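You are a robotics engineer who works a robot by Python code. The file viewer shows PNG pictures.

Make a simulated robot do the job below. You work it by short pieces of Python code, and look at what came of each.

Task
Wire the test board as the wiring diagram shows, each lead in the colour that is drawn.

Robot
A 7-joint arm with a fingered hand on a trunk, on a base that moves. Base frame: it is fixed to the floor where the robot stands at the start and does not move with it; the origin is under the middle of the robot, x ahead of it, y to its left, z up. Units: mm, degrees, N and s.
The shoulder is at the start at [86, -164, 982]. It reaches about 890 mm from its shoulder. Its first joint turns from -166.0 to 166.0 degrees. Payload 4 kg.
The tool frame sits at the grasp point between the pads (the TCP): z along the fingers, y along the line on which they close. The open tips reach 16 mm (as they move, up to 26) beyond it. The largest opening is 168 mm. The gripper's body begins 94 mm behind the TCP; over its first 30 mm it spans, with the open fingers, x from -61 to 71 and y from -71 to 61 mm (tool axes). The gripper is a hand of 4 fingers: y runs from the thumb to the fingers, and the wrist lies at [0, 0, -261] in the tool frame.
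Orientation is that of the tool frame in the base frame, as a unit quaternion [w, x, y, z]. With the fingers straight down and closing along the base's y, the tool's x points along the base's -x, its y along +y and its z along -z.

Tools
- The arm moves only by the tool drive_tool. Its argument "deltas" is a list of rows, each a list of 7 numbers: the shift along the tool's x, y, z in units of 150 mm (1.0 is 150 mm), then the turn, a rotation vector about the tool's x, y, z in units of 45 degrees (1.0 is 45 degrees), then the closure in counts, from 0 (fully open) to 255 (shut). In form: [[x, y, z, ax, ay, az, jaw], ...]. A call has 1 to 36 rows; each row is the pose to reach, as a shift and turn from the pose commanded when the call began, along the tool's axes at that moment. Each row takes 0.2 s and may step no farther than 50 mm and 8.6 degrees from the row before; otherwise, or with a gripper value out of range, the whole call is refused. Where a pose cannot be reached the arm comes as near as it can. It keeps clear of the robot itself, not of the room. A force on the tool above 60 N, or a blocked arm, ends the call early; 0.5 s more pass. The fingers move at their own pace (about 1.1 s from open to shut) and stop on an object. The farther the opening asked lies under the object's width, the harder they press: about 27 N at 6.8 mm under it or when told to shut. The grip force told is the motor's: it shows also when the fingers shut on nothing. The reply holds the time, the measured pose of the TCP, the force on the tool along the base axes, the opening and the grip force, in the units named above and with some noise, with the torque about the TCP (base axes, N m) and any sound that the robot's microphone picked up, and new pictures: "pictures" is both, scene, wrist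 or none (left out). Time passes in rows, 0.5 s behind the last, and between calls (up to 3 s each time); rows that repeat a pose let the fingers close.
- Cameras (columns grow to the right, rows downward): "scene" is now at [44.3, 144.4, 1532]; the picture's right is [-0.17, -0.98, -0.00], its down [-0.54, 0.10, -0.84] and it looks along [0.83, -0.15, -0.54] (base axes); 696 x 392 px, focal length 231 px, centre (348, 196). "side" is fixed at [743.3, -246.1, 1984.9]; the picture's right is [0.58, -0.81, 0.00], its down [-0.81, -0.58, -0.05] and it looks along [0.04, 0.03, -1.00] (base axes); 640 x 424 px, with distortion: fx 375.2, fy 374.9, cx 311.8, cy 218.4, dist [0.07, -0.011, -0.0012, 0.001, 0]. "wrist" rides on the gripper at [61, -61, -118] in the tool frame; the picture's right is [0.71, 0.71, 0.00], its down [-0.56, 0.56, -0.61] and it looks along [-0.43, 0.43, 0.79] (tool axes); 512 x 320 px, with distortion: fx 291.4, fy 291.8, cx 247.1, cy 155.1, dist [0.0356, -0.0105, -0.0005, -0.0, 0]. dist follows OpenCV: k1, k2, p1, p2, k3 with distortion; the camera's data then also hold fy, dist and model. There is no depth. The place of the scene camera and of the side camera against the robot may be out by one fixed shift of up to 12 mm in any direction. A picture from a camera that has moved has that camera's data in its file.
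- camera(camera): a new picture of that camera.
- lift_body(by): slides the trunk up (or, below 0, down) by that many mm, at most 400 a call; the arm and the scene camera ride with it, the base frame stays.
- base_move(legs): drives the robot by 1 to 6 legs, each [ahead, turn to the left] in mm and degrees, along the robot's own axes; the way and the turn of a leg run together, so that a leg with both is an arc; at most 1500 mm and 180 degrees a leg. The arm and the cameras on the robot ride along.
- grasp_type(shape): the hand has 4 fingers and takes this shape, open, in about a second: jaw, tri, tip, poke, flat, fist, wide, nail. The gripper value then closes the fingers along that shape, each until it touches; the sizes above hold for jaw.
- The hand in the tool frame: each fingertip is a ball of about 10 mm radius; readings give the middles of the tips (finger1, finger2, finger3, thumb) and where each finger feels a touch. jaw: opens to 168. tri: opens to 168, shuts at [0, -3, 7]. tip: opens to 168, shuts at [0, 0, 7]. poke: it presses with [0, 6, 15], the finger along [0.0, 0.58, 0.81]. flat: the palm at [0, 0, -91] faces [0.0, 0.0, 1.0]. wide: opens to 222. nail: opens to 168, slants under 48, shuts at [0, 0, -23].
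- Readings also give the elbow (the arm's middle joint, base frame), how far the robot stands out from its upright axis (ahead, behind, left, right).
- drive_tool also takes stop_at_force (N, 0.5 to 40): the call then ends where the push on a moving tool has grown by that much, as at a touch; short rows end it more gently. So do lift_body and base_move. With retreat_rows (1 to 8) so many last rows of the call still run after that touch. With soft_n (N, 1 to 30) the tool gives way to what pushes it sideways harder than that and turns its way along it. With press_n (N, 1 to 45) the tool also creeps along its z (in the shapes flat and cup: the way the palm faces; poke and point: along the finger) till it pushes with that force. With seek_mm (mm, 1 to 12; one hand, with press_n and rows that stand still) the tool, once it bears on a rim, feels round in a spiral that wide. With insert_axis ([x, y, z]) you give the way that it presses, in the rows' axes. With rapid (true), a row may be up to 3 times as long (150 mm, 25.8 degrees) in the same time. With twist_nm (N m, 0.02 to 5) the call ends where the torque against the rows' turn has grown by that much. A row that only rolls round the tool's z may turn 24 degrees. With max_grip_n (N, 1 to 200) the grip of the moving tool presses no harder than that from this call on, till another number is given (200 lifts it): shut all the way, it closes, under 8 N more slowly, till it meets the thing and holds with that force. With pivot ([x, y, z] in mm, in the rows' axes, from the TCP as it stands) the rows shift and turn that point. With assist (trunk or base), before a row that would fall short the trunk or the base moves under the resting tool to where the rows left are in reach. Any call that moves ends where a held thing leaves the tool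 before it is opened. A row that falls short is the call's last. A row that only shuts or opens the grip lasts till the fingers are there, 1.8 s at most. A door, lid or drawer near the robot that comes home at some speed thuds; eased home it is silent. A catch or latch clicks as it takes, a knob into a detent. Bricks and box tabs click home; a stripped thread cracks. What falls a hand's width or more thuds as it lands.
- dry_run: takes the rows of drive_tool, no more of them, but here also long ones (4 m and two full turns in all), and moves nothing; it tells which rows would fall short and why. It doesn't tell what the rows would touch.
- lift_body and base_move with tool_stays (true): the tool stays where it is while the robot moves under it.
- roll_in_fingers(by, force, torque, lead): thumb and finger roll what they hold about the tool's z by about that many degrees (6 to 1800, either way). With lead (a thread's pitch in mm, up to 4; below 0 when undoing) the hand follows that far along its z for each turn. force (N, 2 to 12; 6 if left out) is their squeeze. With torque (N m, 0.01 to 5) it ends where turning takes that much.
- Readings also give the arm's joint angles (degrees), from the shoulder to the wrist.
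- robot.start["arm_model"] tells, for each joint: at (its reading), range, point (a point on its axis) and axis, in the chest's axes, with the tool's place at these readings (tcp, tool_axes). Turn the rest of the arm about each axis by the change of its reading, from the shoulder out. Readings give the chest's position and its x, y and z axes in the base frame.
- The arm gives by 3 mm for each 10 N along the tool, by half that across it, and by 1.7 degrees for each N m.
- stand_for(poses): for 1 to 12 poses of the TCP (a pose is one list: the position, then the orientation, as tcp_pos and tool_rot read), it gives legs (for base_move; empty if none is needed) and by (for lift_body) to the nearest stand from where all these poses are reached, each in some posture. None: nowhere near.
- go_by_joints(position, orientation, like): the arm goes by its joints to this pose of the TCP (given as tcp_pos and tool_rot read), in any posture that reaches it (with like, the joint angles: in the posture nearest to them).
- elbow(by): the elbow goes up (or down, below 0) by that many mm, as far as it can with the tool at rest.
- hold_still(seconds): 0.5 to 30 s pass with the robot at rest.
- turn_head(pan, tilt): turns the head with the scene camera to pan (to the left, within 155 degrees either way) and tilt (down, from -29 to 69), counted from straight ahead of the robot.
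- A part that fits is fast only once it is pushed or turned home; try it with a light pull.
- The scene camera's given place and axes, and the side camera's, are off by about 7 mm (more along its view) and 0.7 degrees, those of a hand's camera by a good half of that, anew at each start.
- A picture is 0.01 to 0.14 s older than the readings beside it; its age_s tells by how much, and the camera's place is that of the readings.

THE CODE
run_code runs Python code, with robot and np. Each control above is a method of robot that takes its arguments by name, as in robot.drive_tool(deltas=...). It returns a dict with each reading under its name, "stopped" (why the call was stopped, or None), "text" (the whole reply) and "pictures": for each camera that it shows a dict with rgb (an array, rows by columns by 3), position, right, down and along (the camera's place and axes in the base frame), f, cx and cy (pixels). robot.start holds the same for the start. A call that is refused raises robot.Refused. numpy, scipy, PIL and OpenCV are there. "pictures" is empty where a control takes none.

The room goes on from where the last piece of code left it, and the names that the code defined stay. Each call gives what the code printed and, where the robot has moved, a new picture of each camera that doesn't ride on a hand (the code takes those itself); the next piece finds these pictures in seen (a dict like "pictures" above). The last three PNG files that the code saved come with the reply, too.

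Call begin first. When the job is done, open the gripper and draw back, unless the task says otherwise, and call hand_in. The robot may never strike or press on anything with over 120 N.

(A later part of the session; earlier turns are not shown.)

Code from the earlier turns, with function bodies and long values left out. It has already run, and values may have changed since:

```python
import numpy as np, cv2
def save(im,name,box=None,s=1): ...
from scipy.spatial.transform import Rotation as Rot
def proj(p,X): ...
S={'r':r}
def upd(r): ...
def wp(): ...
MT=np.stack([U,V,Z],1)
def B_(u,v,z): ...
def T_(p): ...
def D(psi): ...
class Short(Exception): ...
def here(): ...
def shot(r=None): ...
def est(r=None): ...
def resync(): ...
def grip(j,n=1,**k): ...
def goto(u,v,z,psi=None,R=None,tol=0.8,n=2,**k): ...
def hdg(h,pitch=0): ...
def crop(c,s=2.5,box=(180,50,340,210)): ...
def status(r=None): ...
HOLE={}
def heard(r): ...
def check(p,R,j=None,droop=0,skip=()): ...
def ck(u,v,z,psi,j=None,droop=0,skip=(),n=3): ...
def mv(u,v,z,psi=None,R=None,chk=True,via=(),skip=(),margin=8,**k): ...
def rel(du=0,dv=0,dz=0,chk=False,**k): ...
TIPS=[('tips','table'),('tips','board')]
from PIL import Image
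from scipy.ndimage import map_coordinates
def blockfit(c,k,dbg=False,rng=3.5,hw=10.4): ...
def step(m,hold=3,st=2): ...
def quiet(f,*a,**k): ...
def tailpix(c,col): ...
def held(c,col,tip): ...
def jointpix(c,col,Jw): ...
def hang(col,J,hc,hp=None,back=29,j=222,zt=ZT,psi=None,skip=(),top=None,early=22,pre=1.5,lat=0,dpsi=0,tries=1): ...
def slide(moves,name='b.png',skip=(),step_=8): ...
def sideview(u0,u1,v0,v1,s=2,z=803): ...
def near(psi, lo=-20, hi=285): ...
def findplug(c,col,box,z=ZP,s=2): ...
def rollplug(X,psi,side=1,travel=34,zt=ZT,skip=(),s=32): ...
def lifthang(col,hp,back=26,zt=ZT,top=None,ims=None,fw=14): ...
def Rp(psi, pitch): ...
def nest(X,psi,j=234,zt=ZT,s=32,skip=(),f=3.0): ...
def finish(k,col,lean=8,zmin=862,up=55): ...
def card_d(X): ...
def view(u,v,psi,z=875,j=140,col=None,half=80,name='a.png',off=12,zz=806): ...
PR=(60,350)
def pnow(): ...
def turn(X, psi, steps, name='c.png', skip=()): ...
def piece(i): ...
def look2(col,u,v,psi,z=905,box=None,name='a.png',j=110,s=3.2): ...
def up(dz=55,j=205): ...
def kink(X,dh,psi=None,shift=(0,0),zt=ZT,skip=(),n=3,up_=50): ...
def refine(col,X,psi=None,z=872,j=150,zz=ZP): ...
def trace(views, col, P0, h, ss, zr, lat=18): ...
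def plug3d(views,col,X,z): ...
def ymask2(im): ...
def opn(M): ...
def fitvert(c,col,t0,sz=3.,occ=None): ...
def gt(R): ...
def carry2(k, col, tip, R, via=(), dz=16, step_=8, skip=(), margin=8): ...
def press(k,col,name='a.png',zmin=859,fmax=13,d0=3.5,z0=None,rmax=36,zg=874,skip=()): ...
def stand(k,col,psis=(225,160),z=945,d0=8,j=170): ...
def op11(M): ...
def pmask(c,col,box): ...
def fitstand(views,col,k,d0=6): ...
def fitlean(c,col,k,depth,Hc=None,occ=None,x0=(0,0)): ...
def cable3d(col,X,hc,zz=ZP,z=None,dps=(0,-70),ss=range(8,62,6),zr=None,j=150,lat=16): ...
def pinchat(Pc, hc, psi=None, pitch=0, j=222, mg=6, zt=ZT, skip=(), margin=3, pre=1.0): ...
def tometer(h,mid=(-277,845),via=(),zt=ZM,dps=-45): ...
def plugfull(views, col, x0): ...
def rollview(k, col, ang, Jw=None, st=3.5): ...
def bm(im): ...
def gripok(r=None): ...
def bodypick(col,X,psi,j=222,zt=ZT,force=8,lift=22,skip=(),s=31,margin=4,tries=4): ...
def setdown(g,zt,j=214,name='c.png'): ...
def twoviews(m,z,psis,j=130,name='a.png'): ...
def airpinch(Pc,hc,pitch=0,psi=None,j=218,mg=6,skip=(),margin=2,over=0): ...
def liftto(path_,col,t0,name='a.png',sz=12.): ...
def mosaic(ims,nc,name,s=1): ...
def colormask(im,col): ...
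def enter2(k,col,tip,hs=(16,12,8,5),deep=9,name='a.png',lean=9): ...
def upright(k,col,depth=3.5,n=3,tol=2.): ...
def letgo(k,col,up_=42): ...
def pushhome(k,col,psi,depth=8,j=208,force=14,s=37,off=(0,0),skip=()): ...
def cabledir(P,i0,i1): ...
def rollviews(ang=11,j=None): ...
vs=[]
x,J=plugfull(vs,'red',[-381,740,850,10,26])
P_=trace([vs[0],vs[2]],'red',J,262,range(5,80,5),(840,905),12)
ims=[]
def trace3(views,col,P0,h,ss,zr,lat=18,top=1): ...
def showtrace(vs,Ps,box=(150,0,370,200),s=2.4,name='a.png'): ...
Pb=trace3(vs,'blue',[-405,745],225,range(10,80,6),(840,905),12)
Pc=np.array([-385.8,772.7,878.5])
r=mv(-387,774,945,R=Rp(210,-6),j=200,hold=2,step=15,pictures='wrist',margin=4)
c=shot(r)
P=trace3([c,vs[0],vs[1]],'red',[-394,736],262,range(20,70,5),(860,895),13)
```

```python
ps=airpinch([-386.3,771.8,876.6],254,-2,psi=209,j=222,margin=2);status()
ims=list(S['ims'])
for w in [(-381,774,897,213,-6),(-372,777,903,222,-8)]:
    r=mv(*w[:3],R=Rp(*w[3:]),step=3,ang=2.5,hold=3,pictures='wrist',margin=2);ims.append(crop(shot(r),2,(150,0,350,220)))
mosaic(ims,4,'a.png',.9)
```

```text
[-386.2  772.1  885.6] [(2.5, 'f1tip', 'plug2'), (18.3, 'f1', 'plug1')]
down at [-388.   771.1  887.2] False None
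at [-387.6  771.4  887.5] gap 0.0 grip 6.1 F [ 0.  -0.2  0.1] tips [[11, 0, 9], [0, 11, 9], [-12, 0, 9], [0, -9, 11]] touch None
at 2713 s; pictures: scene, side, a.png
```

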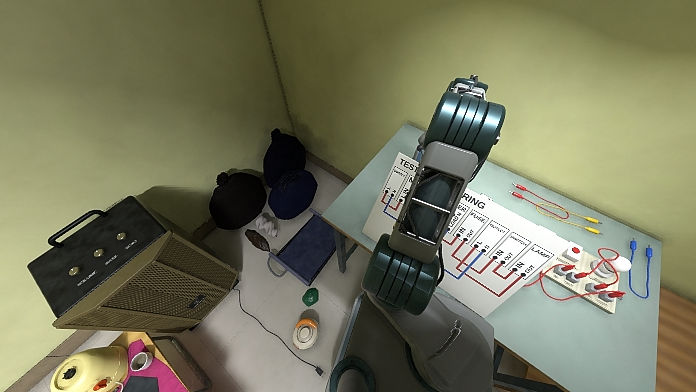

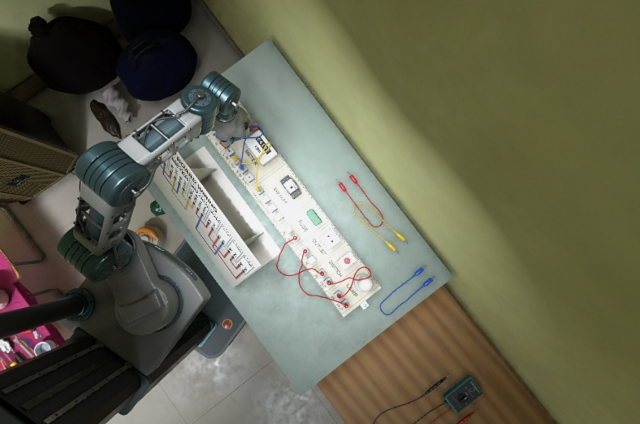

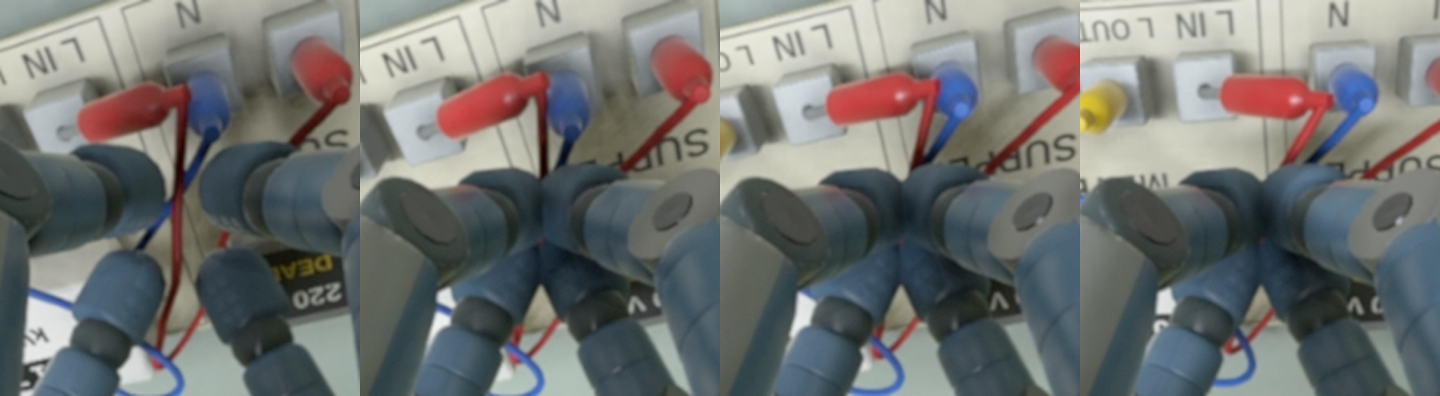

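```python
ims=[crop(shot(),2,(130,0,370,240))]
r=mv(-368,782,915,R=Rp(228,-8),step=3,ang=2.5,hold=3,pictures='wrist',margin=2);ims.append(crop(shot(r),2,(130,0,370,240)));status()
mosaic(ims,2,'a.png',1.3)
Image.fromarray(sideview(-520,-250,680,920,4)).save('b.png')
```

```text
at [-368.1  783.   914.2] gap 0.0 grip 6.5 F [-0.3  0.1 -0.2] tips [[11, 0, 9], [0, 11, 9], [-12, 0, 9], [0, -9, 9]] touch None
at 2715 s; pictures: scene, side, a.png, b.png
```

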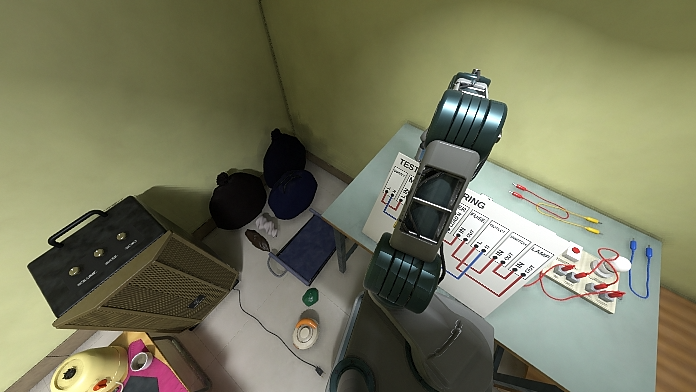

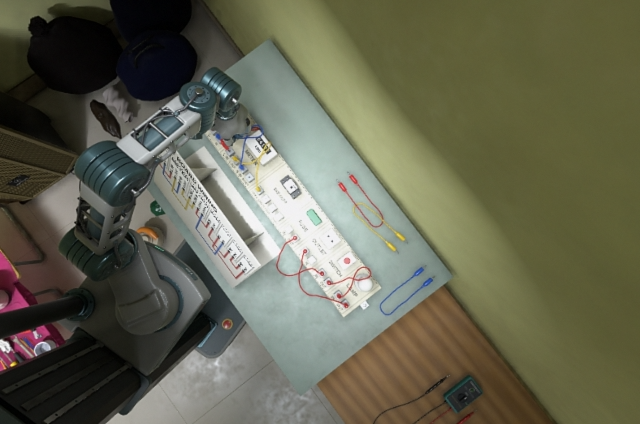

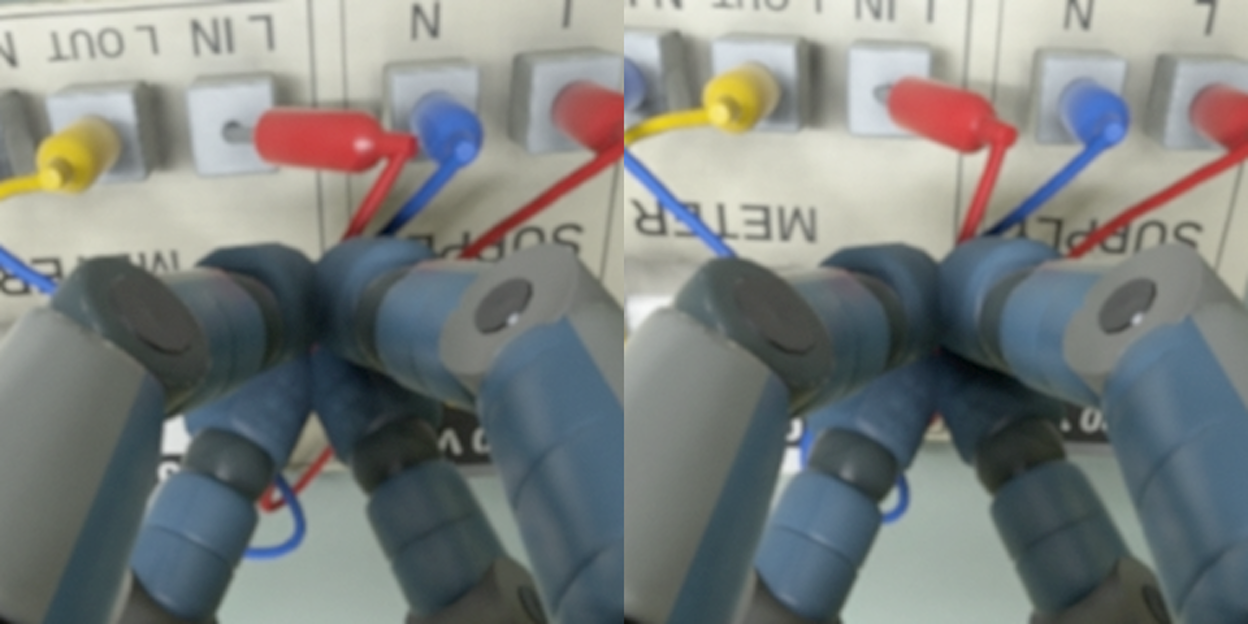

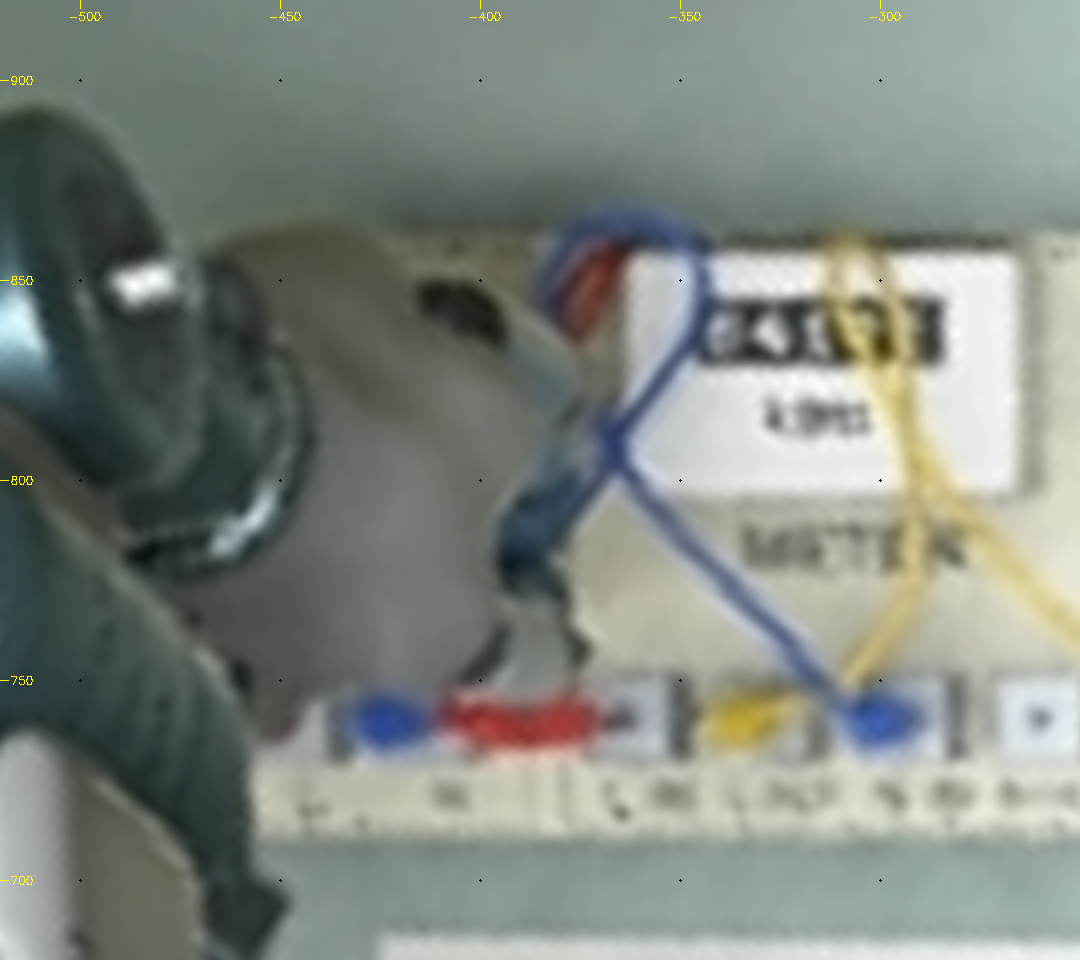

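```python
ims=[]
for w in [(-360,781,920,230,-10),(-352,780,920,232,-12)]:
    r=mv(*w[:3],R=Rp(*w[3:]),step=3,ang=2.5,hold=3,pictures='wrist',margin=2);c=shot(r);ims.append(crop(c,2,(130,0,370,240)))
ln,ov=fitlean(c,'red',3,3.5,x0=np.array([-10.,0]));print(ln);ims.append(cv2.resize(ov,(480,480)))
mosaic(ims,3,'a.png',1)
```

```text
[ 2.1 -6.1]
at 2718 s; pictures: scene, side, a.png
```

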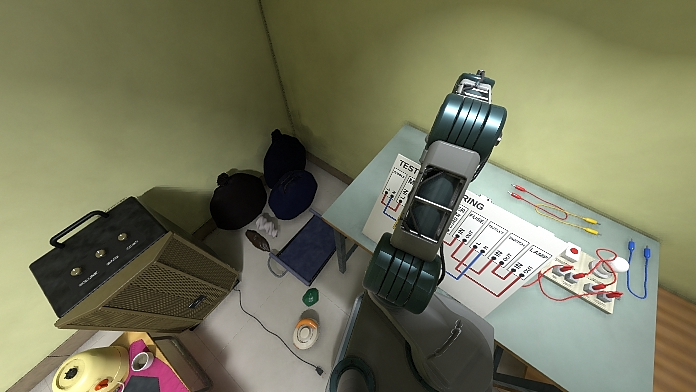

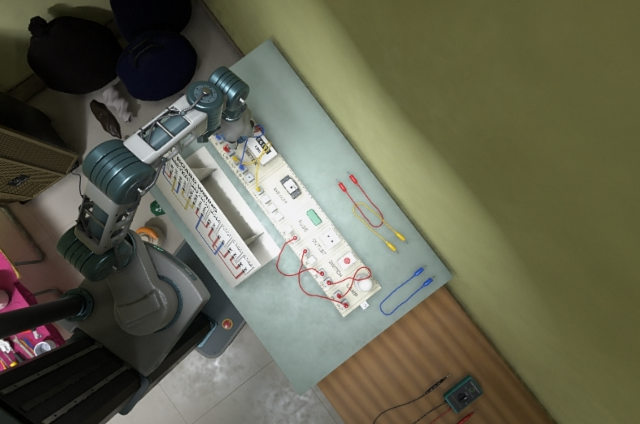

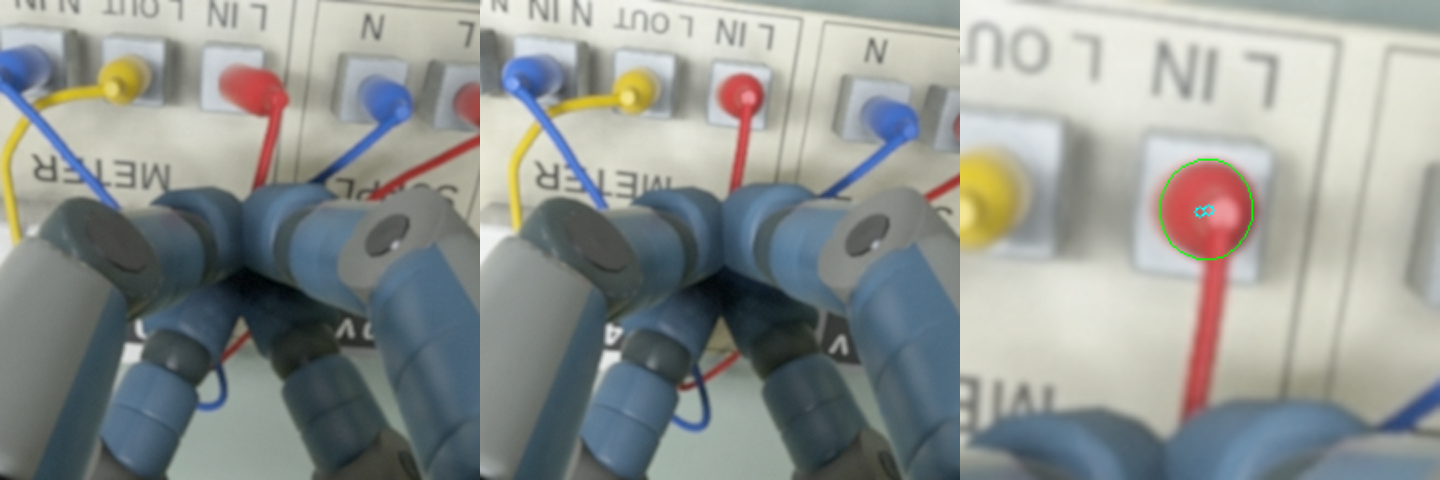

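```python
ims=[]
c=step([-1,6,-7],3);ov=upright(3,'red');ims.append(ov)
c=step([0,1.5,-6],3);ov=upright(3,'red');ims.append(ov);print(est())
r=grip(236,5,max_grip_n=200,pictures='wrist');c=shot(r);ln,ov=fitlean(c,'red',3,3.5);print(ln);ims.append(ov)
save(c['rgb'],'b.png',s=2)
mosaic(ims,3,'a.png',1.3)
```

```text
lean [[-1.6, -0.7]]
lean [[-2.6, 1.6], [2.2, -0.6], [-1.9, -0.9], [0.6, -0.8]]
[-351.1  785.9  906.2]
[44.1  6.1]
at 2726 s; pictures: scene, side, b.png, a.png
```

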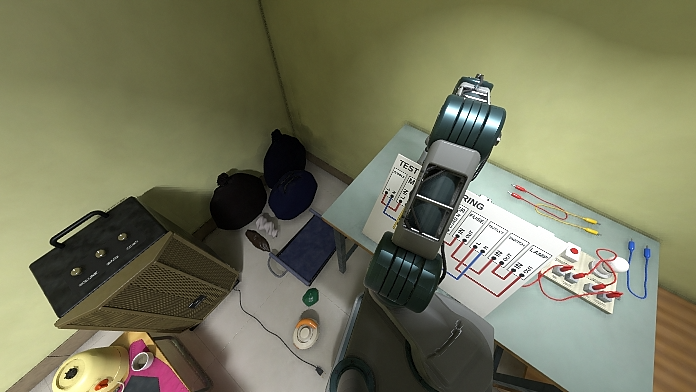

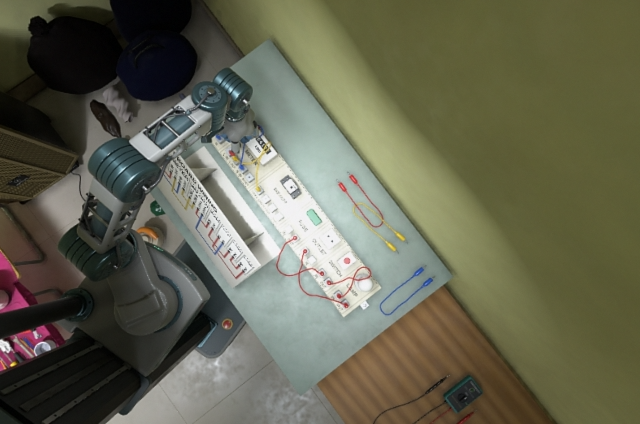

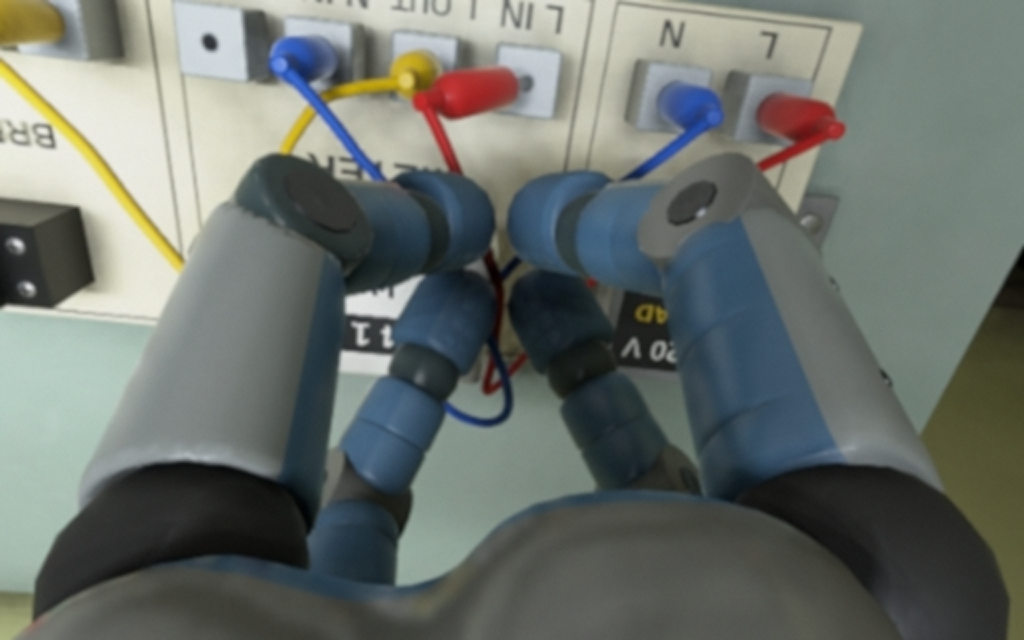

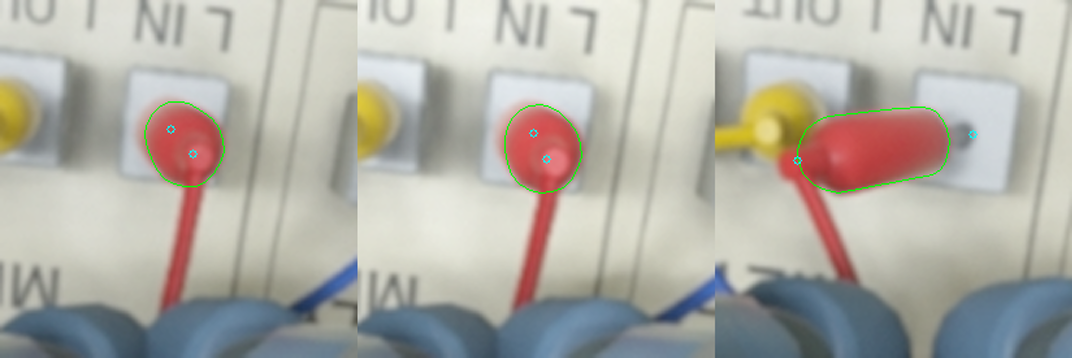

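```python
grip(215,2,max_grip_n=200);rel(dz=35,step=6,hold=1);resync()
vs=[]
for (u,v,z,ps,pt) in [(-345,785,950,240,-8),(-345,780,950,285,0),(-340,778,950,335,0)]:
    r=mv(u,v,z,R=Rp(ps,pt),j=140,hold=2,step=20,pictures='wrist',margin=4);vs.append(shot(r))
S['vs']=vs
x,J=plugfull(vs,'red',[-336,747,858,190,45])
P=trace3(vs,'red',J[:2],300,range(5,90,5),(845,905),16);print(np.round(P,2))
showtrace(vs,[P,np.array([J])],(140,0,380,220),2.2)
```

```text
plug [-338.   746.2  859.5  189.5   53.4] joint [-322.1  748.9  881.2] tip [-355.6  743.3  835.5] 24.4
[[-336.1  746.5  861.     1. ]
 [-339.7  750.2  856.2    1. ]
 [-333.1  759.8  879.7    0.8]
 [-335.7  764.1  880.3    0.8]
 [-338.1  768.5  881.3    0.8]
 [-340.5  772.9  882.5    0.7]
 [-342.9  777.2  884.     0.7]
 [-345.6  781.5  886.2    0.8]
 [-347.9  785.9  889.1    0.8]
 [-349.9  790.5  887.6    0.8]
 [-351.7  795.3  883.     0.8]
 [-352.8  800.4  880.     0.8]
 [-353.3  805.9  877.8    0.8]
 [-354.   811.2  875.     0.9]
 [-358.2  814.6  864.7    0.3]
 [-375.5  810.4  862.2    0.2]
 [-377.9  814.8  853.3    0.3]]
at 2733 s; pictures: scene, side, a.png
```

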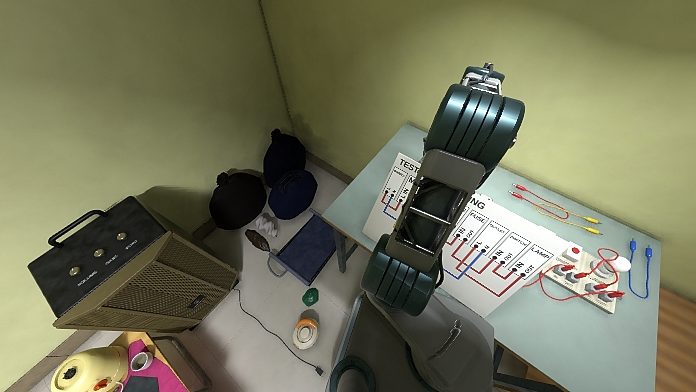

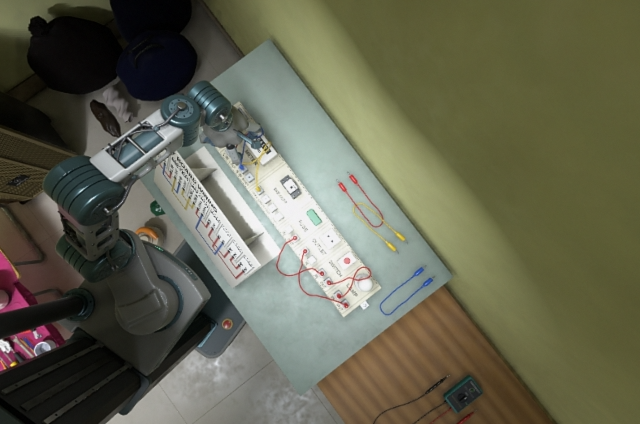

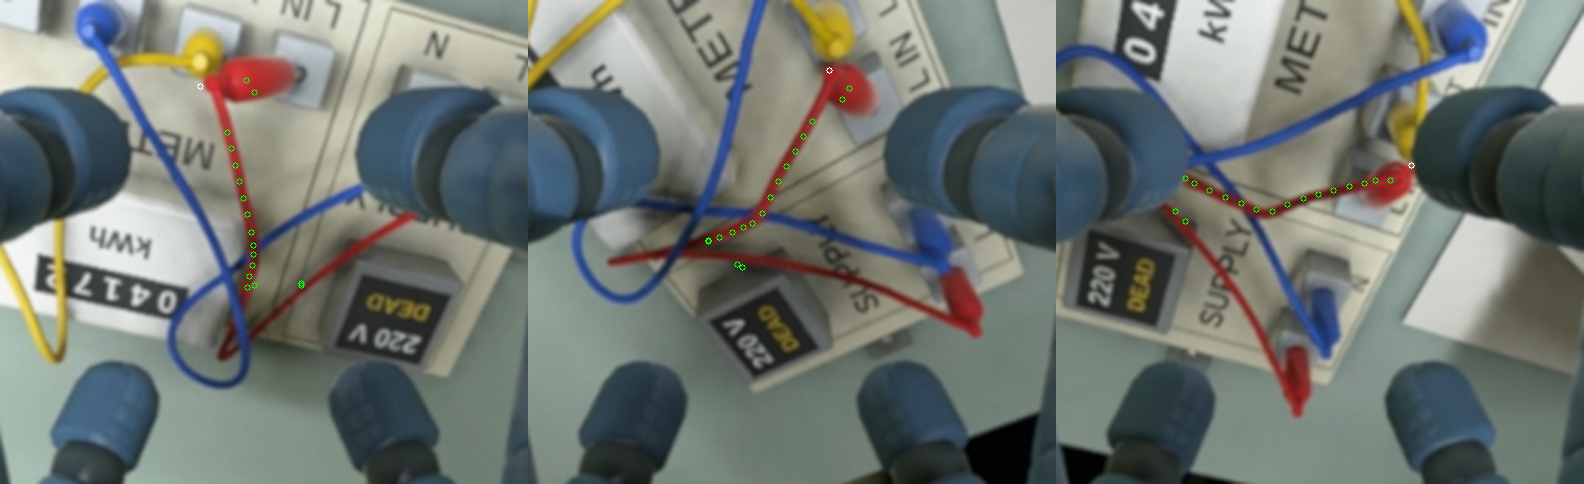

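```python
Pb=trace3(vs,'blue',[-288,745],315,range(20,100,8),(850,905),12);print(np.round(Pb,2))
Pc=np.array([-339.7,771.5,882.2])
for pt in (8,4,0):
    R=Rp(254,pt);t=Pc-9*T_(R[:,2])
    for dz in (0,25,48): print(pt,dz,check(B_(*(t+[0,0,dz])),R,222)[:3])
r=mv(-341,773,940,R=Rp(254,2),j=200,hold=2,step=15,pictures='wrist',margin=4);c=shot(r)
P=trace3([c,vs[1],vs[2]],'red',J[:2],300,range(15,55,5),(870,895),10);print(np.round(P,2))
showtrace([c],[P,Pb],(130,0,390,220),3)
```

```text
[[-301.4  759.9  870.8    0.7]
 [-306.6  766.   870.6    0.6]
 [-312.5  771.4  871.5    0.6]
 [-318.1  777.1  871.4    0.6]
 [-323.8  782.8  872.2    0.6]
 [-329.4  788.5  872.     0.6]
 [-334.6  794.5  872.1    0.5]
 [-339.6  800.8  871.9    0.6]
 [-344.3  807.5  872.6    0.8]
 [-348.7  814.4  859.4    0.8]]
8 0 [(5.4, 'thumbtip', 'plug4'), (16.4, 'thumb', 'plug5'), (21.9, 'f3tip', 'meter')]
8 25 [(16.4, 'cam', 'card'), (19.9, 'thumbtip', 'plug4'), (32.4, 'thumbtip', 'plug5')]
8 48 [(5.0, 'cam', 'card'), (40.1, 'thumbtip', 'plug4'), (48.8, 'thumbtip', 'plug5')]
4 0 [(5.7, 'thumbtip', 'plug4'), (18.6, 'thumb', 'plug5'), (20.9, 'f3tip', 'meter')]
4 25 [(19.5, 'cam', 'card'), (20.7, 'thumbtip', 'plug4'), (33.0, 'thumbtip', 'plug5')]
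4 48 [(9.9, 'cam', 'card'), (41.0, 'thumbtip', 'plug4'), (49.7, 'thumbtip', 'plug5')]
0 0 [(6.1, 'thumbtip', 'plug4'), (19.9, 'f3tip', 'meter'), (20.1, 'thumb', 'plug5')]
0 25 [(21.6, 'thumbtip', 'plug4'), (23.3, 'cam', 'card'), (33.7, 'thumbtip', 'plug5')]
0 48 [(17.3, 'cam', 'card'), (42.0, 'thumbtip', 'plug4'), (50.5, 'thumbtip', 'plug5')]
[[-332.8  760.   880.9    0.9]
 [-335.4  764.3  881.1    0.8]
 [-337.7  768.7  882.6    0.8]
 [-340.1  773.1  883.7    0.8]
 [-342.4  777.5  885.5    0.8]
 [-344.9  781.9  888.     0.8]
 [-347.4  786.2  890.4    0.8]
 [-349.6  790.7  888.2    0.8]]
at 2736 s; pictures: scene, side, a.png
```

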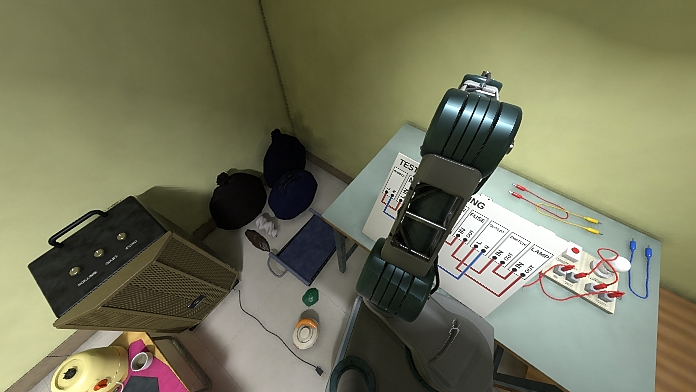

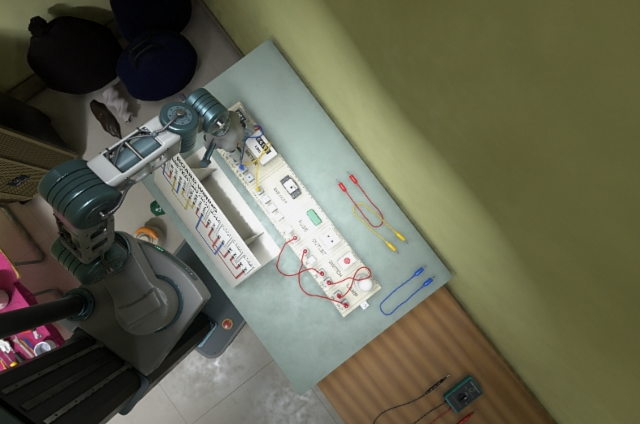

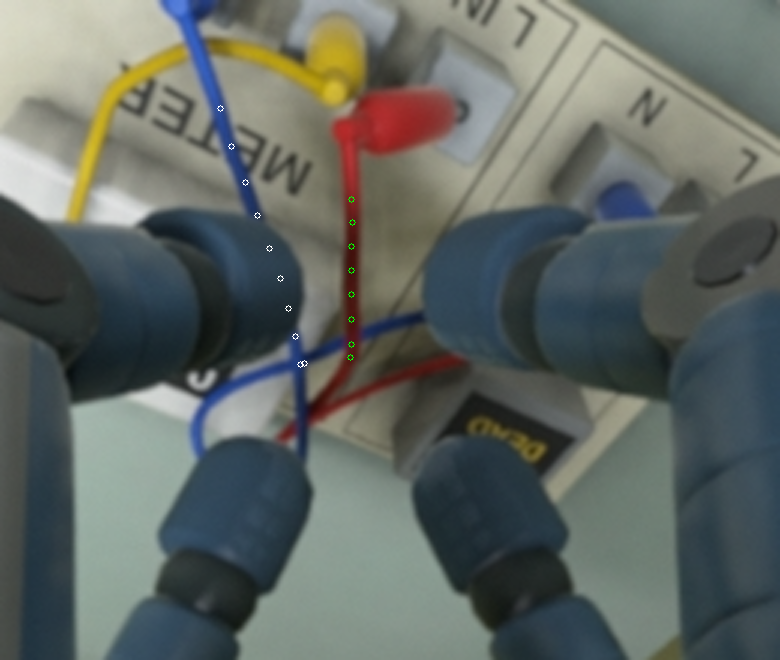

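```python
def airpinch(Pc,hc,pitch=0,psi=None,j=218,mg=6,skip=(),margin=2,over=0,dep=8):
    if psi is None: psi=min([p for p in [hc-45+360*i for i in range(-2,3)] if PR[0]-20<=p<=PR[1]+20],key=lambda p:abs(p-pnow()))
    R=Rp(psi,pitch);z_=T_(R[:,2]);t=np.array(Pc,float)-dep*z_;sk=TIPS+list(skip);w=check(B_(*t),R,j,0,sk)[:2];print(t,w);assert w[0][0]>-4
    r=mv(t[0],t[1],max(t[2]+40,min(here()[2],t[2]+80)),R=R,j=j,step=15,skip=sk,margin=margin)
    r=goto(*(t+[0,0,20]),R=R,step=8,hold=1,margin=margin,tol=.7,skip=sk)
    r=quiet(mv,*(t+[0,0,-over]),chk=False,step=3,stop_at_force=1.5,hold=1,pictures='wrist');print('down at',est(),bool(r['stopped']),r.get('touch'))
    if not r['stopped'] and np.abs(est()-t+[0,0,over]).max()>.7: r=goto(*(t+[0,0,-over]),chk=False,hold=1,tol=.6,pictures='wrist');print('  ->',est())
    ims=[crop(shot(),2,(150,0,350,220))]
    if est()[2]>t[2]+5: mosaic(ims,1,'a.png');raise Short('early')
    r=grip(255,7,max_grip_n=mg,pictures='wrist');ims.append(crop(shot(r),2,(150,0,350,220)));resync();S['ims']=ims;return psi
ps=airpinch([-339.0,771.3,882.8],299,8,psi=254,j=222,margin=2);status()
ims=list(S['ims'])
for w in [(-350,769,899,254,4),(-361,768,904,254,0)]:
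    r=mv(*w[:3],R=Rp(*w[3:]),step=3,ang=2.5,hold=3,pictures='wrist',margin=2);c=shot(r);ims.append(crop(c,2,(150,0,350,220)))
ln,ov=fitlean(c,'red',3,3.5,x0=np.array([5.,0]));print(ln)
mosaic(ims,4,'a.png',.9)
```

```text
[-338.5  770.3  890.7] [(5.3, 'thumbtip', 'plug4'), (15.8, 'thumb', 'plug5')]
down at [-336.6  770.9  891.1] False None
  -> [-338.6  770.1  891. ]
at [-338.5  770.2  891. ] gap 0.1 grip 5.6 F [-0.2 -0.   0.1] tips [[12, 0, 9], [0, 12, 8], [-10, 0, 8], [-1, -10, 8]] touch None 
[ 5.6 17.5]
at 2747 s; pictures: scene, side, a.png
```

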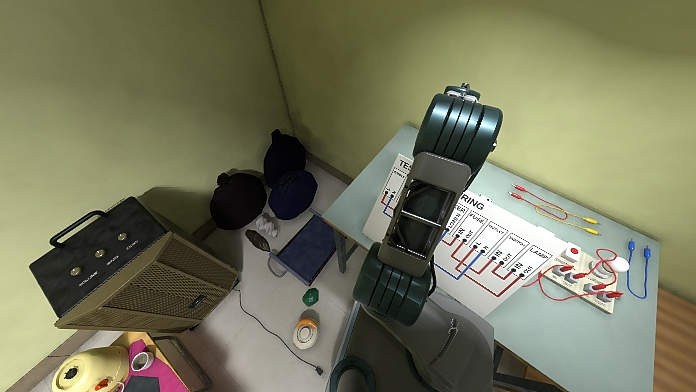

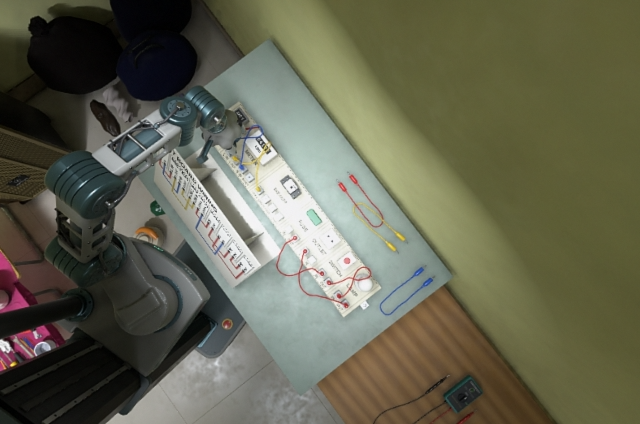

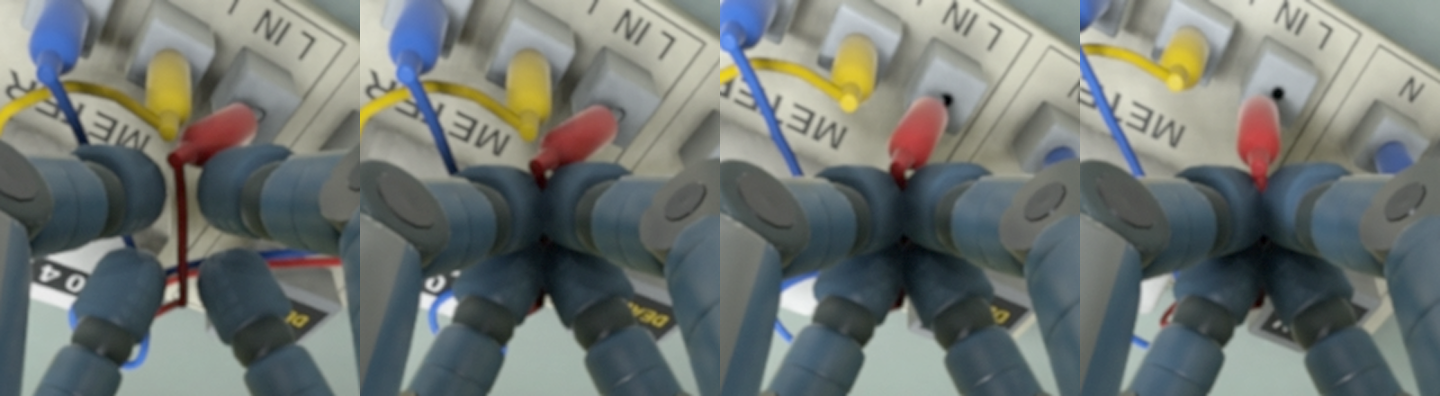

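```python
S['ims']=[]
tip=liftto([(-364,764,922,254,-4)],'red',[15,-15,65],sz=4)
```

```text
tip [ 12.8 -14.2  63.1] world [-351.6  742.8  860.5]
q [0.9 0.2] at [-364.   762.9  921.7]
at 2750 s; pictures: scene, side, a.png
```

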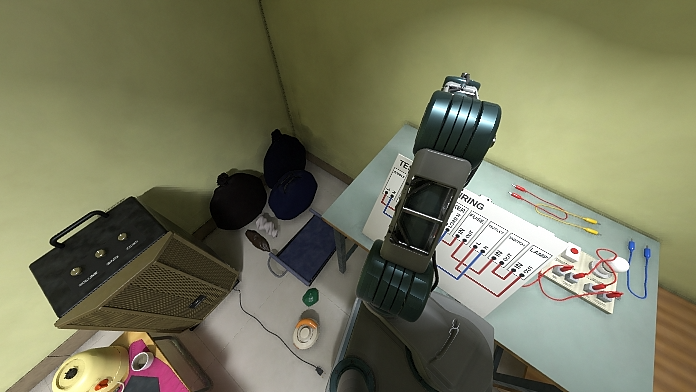

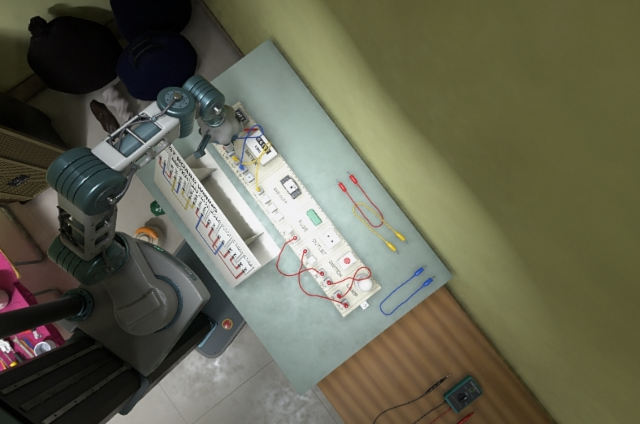

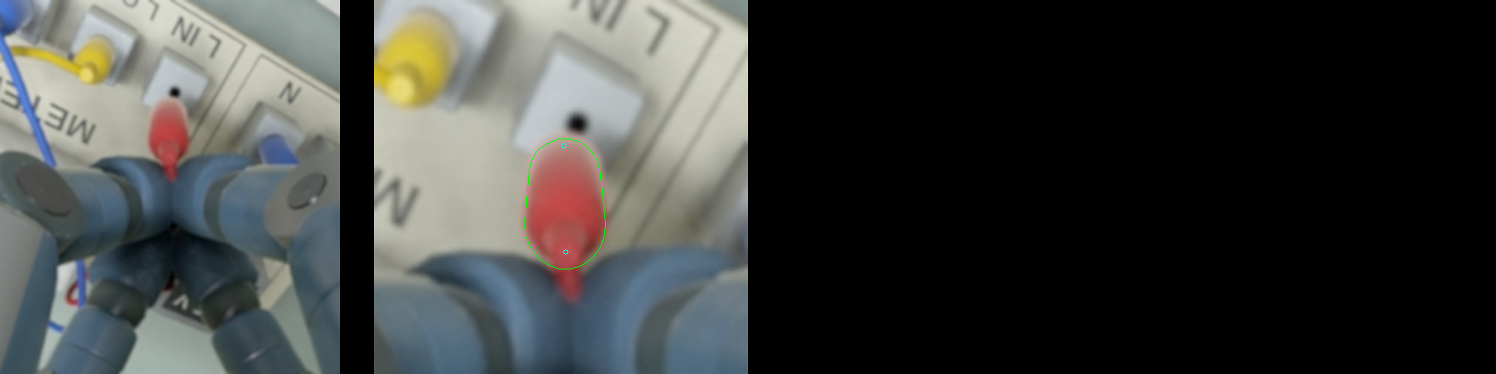

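```python
tip[2]=64.5
tip=enter2(3,'red',tip,hs=(16,12,8,5),deep=7,lean=7)
```

```text
h 21.1 err [-0.1 -5.7] tip [ 12.3 -13.7]
  h 16.8 err [0.2 0.2] tip [ 12.4 -13.7]
  h 11.2 err [ 0.1 -0.5] tip [ 12.2 -13.7]
  h 6.9 err [1.2 0.4] tip [ 12.3 -13.8]
  h 6.8 err [-0.1  0.6] tip [ 12.2 -13.7]
  h 5.7 err [-0.2 -0.5] tip [ 12.3 -13.7]
  h -6.9 err [ 1.1 -0.7] tip [ 11.8 -13.7]
at [-371.8  770.9  894.4] F [0. 0. 0.]
at 2760 s; pictures: scene, side, a.png
```

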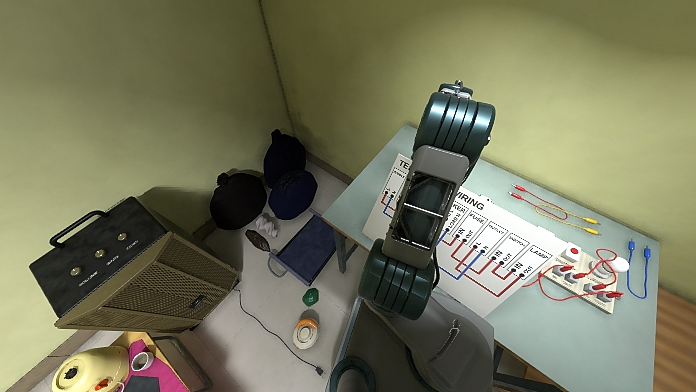

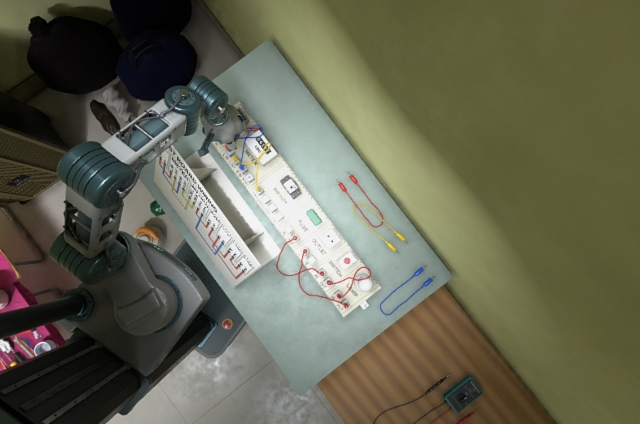

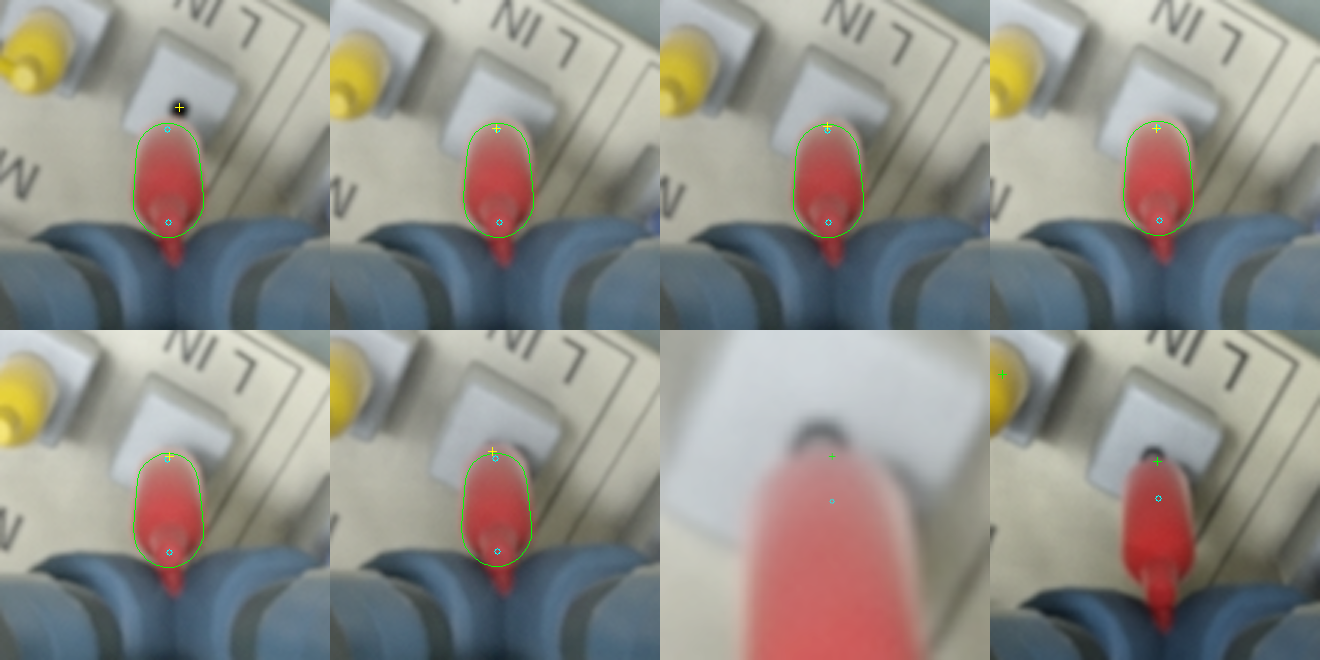

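```python
fw=T_(hdg(pnow()+45));c=step(fw*6+[0,0,2],3);ov=upright(3,'red');save(ov,'a.png',s=2);print(est(),HOLE[3],blockfit(shot(),3))
h=HOLE[3]
for ps in (230,240,250,260,290,300):
    print(ps,[(z,ck(h[0],h[1],z,ps,j,n=2)) for z,j in ((897,222),(880,222),(866,232))])
```

```text
lean [[-3.2, 3.2], [-0.0, 0.5]]
[-366.4  762.8  896.4] [-355.4  743.6  838. ] (array([-354.9,  743.8]), np.float64(0.22652213971040439))
230 [(897, [(-1.1, 'cam', 'card'), (9.1, 'thumbtip', 'plug4')]), (880, [(5.5, 'thumb', 'plug4'), (6.6, 'cam', 'card')]), (866, [(3.0, 'cam', 'card'), (5.4, 'thumb', 'plug4')])]
240 [(897, [(1.3, 'cam', 'card'), (6.4, 'thumbtip', 'plug4')]), (880, [(1.1, 'thumb', 'plug4'), (9.7, 'cam', 'card')]), (866, [(0.5, 'thumb', 'plug4'), (7.0, 'cam', 'card')])]
250 [(897, [(4.1, 'thumbtip', 'plug4'), (6.0, 'cam', 'card')]), (880, [(-3.0, 'thumb', 'plug4'), (10.0, 'f2', 'plug2')]), (866, [(-4.9, 'thumb', 'plug4'), (6.1, 'f2', 'plug2')])]
260 [(897, [(2.5, 'thumbtip', 'plug4'), (12.9, 'cam', 'card')]), (880, [(-6.4, 'thumb', 'plug4'), (6.9, 'f2', 'plug2')]), (866, [(-10.1, 'thumb', 'plug4'), (1.7, 'f2', 'plug2')])]
290 [(897, [(3.8, 'thumbtip', 'plug4'), (17.2, 'f2', 'plug2')]), (880, [(-3.5, 'thumb', 'plug4'), (9.5, 'f2', 'plug2')]), (866, [(-5.6, 'thumb', 'plug4'), (5.4, 'f2', 'plug2')])]
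300 [(897, [(6.0, 'thumbtip', 'plug4'), (19.3, 'f2tip', 'plug2')]), (880, [(0.5, 'thumb', 'plug4'), (13.5, 'f2', 'plug2')]), (866, [(-0.2, 'thumb', 'plug4'), (10.6, 'f2', 'plug2')])]
at 2762 s; pictures: scene, side, a.png
```

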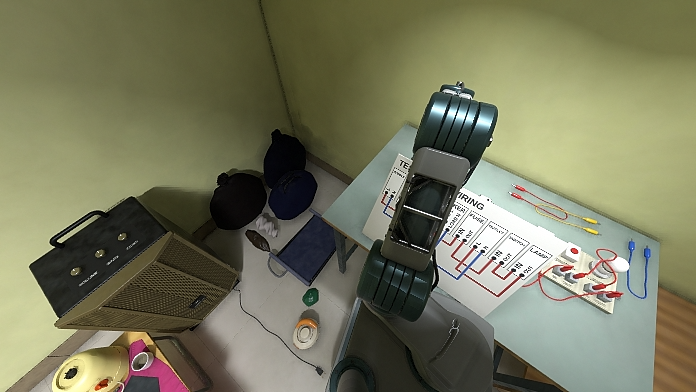

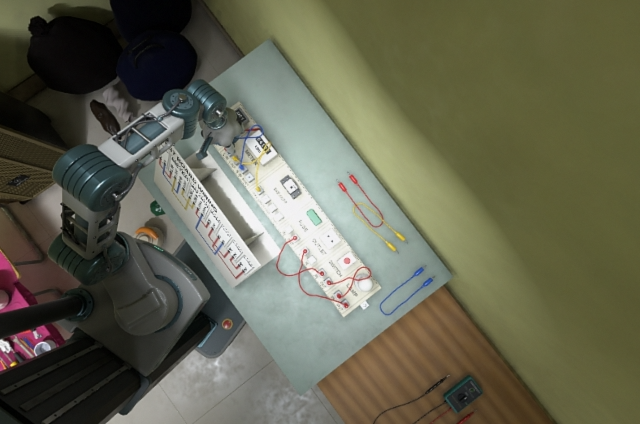

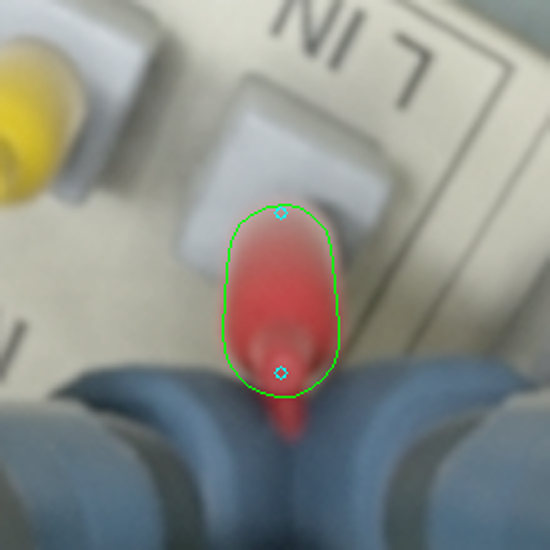

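```python
def cage(k,zg=883.,j=218,force=12,back=2.,Hc=None):
    p0=here().copy();fw=T_(hdg(pnow()+45));h=np.r_[(HOLE[k][:2] if Hc is None else Hc),0]-back*fw+np.r_[(here()-est())[:2],0];R0=S['cR'].copy();R1=D(pnow());rv=Rot.from_matrix(R0.T@R1).as_rotvec()
    rows=[]
    for f,g,jj in [(0,0,j),(.35,0,j),(.75,.1,j),(1,.55,j),(1,1,j),(1,1,j)]+[(1,1,255)]*5:
        p=np.r_[p0[:2]+(h[:2]-p0[:2])*f,p0[2]+(zg-p0[2])*g];rows.append([*map(float,R0.T@(B_(*p)-B_(*p0))/150),*map(float,np.degrees(rv*f)/45),jj])
    r=upd(robot.drive_tool(deltas=rows,max_grip_n=force,pictures='wrist'));S['j']=255
    if r['stopped']: print(r['stopped']);resync()
    else: S['cp']=B_(*p);S['cR']=R1
    status();print(heard(r));return shot(r)
c=cage(3,Hc=np.array([-355.1,743.7]));save(c['rgb'],'a.png',s=2)
```

```text
at [-355.4  745.7  882.4] gap 6.7 grip 8.4 F [-0. -0.  0.] tips [[13, 0, 7], [0, 14, 7], [-13, 0, 7], [0, -12, 7]] touch [[6.0, 0.1, 7.0], [-0.2, 7.0, 7.0], [-5.9, -1.0, 5.5], [0.3, -4.9, 6.8]] 
[]
at 2766 s; pictures: scene, side, a.png
```

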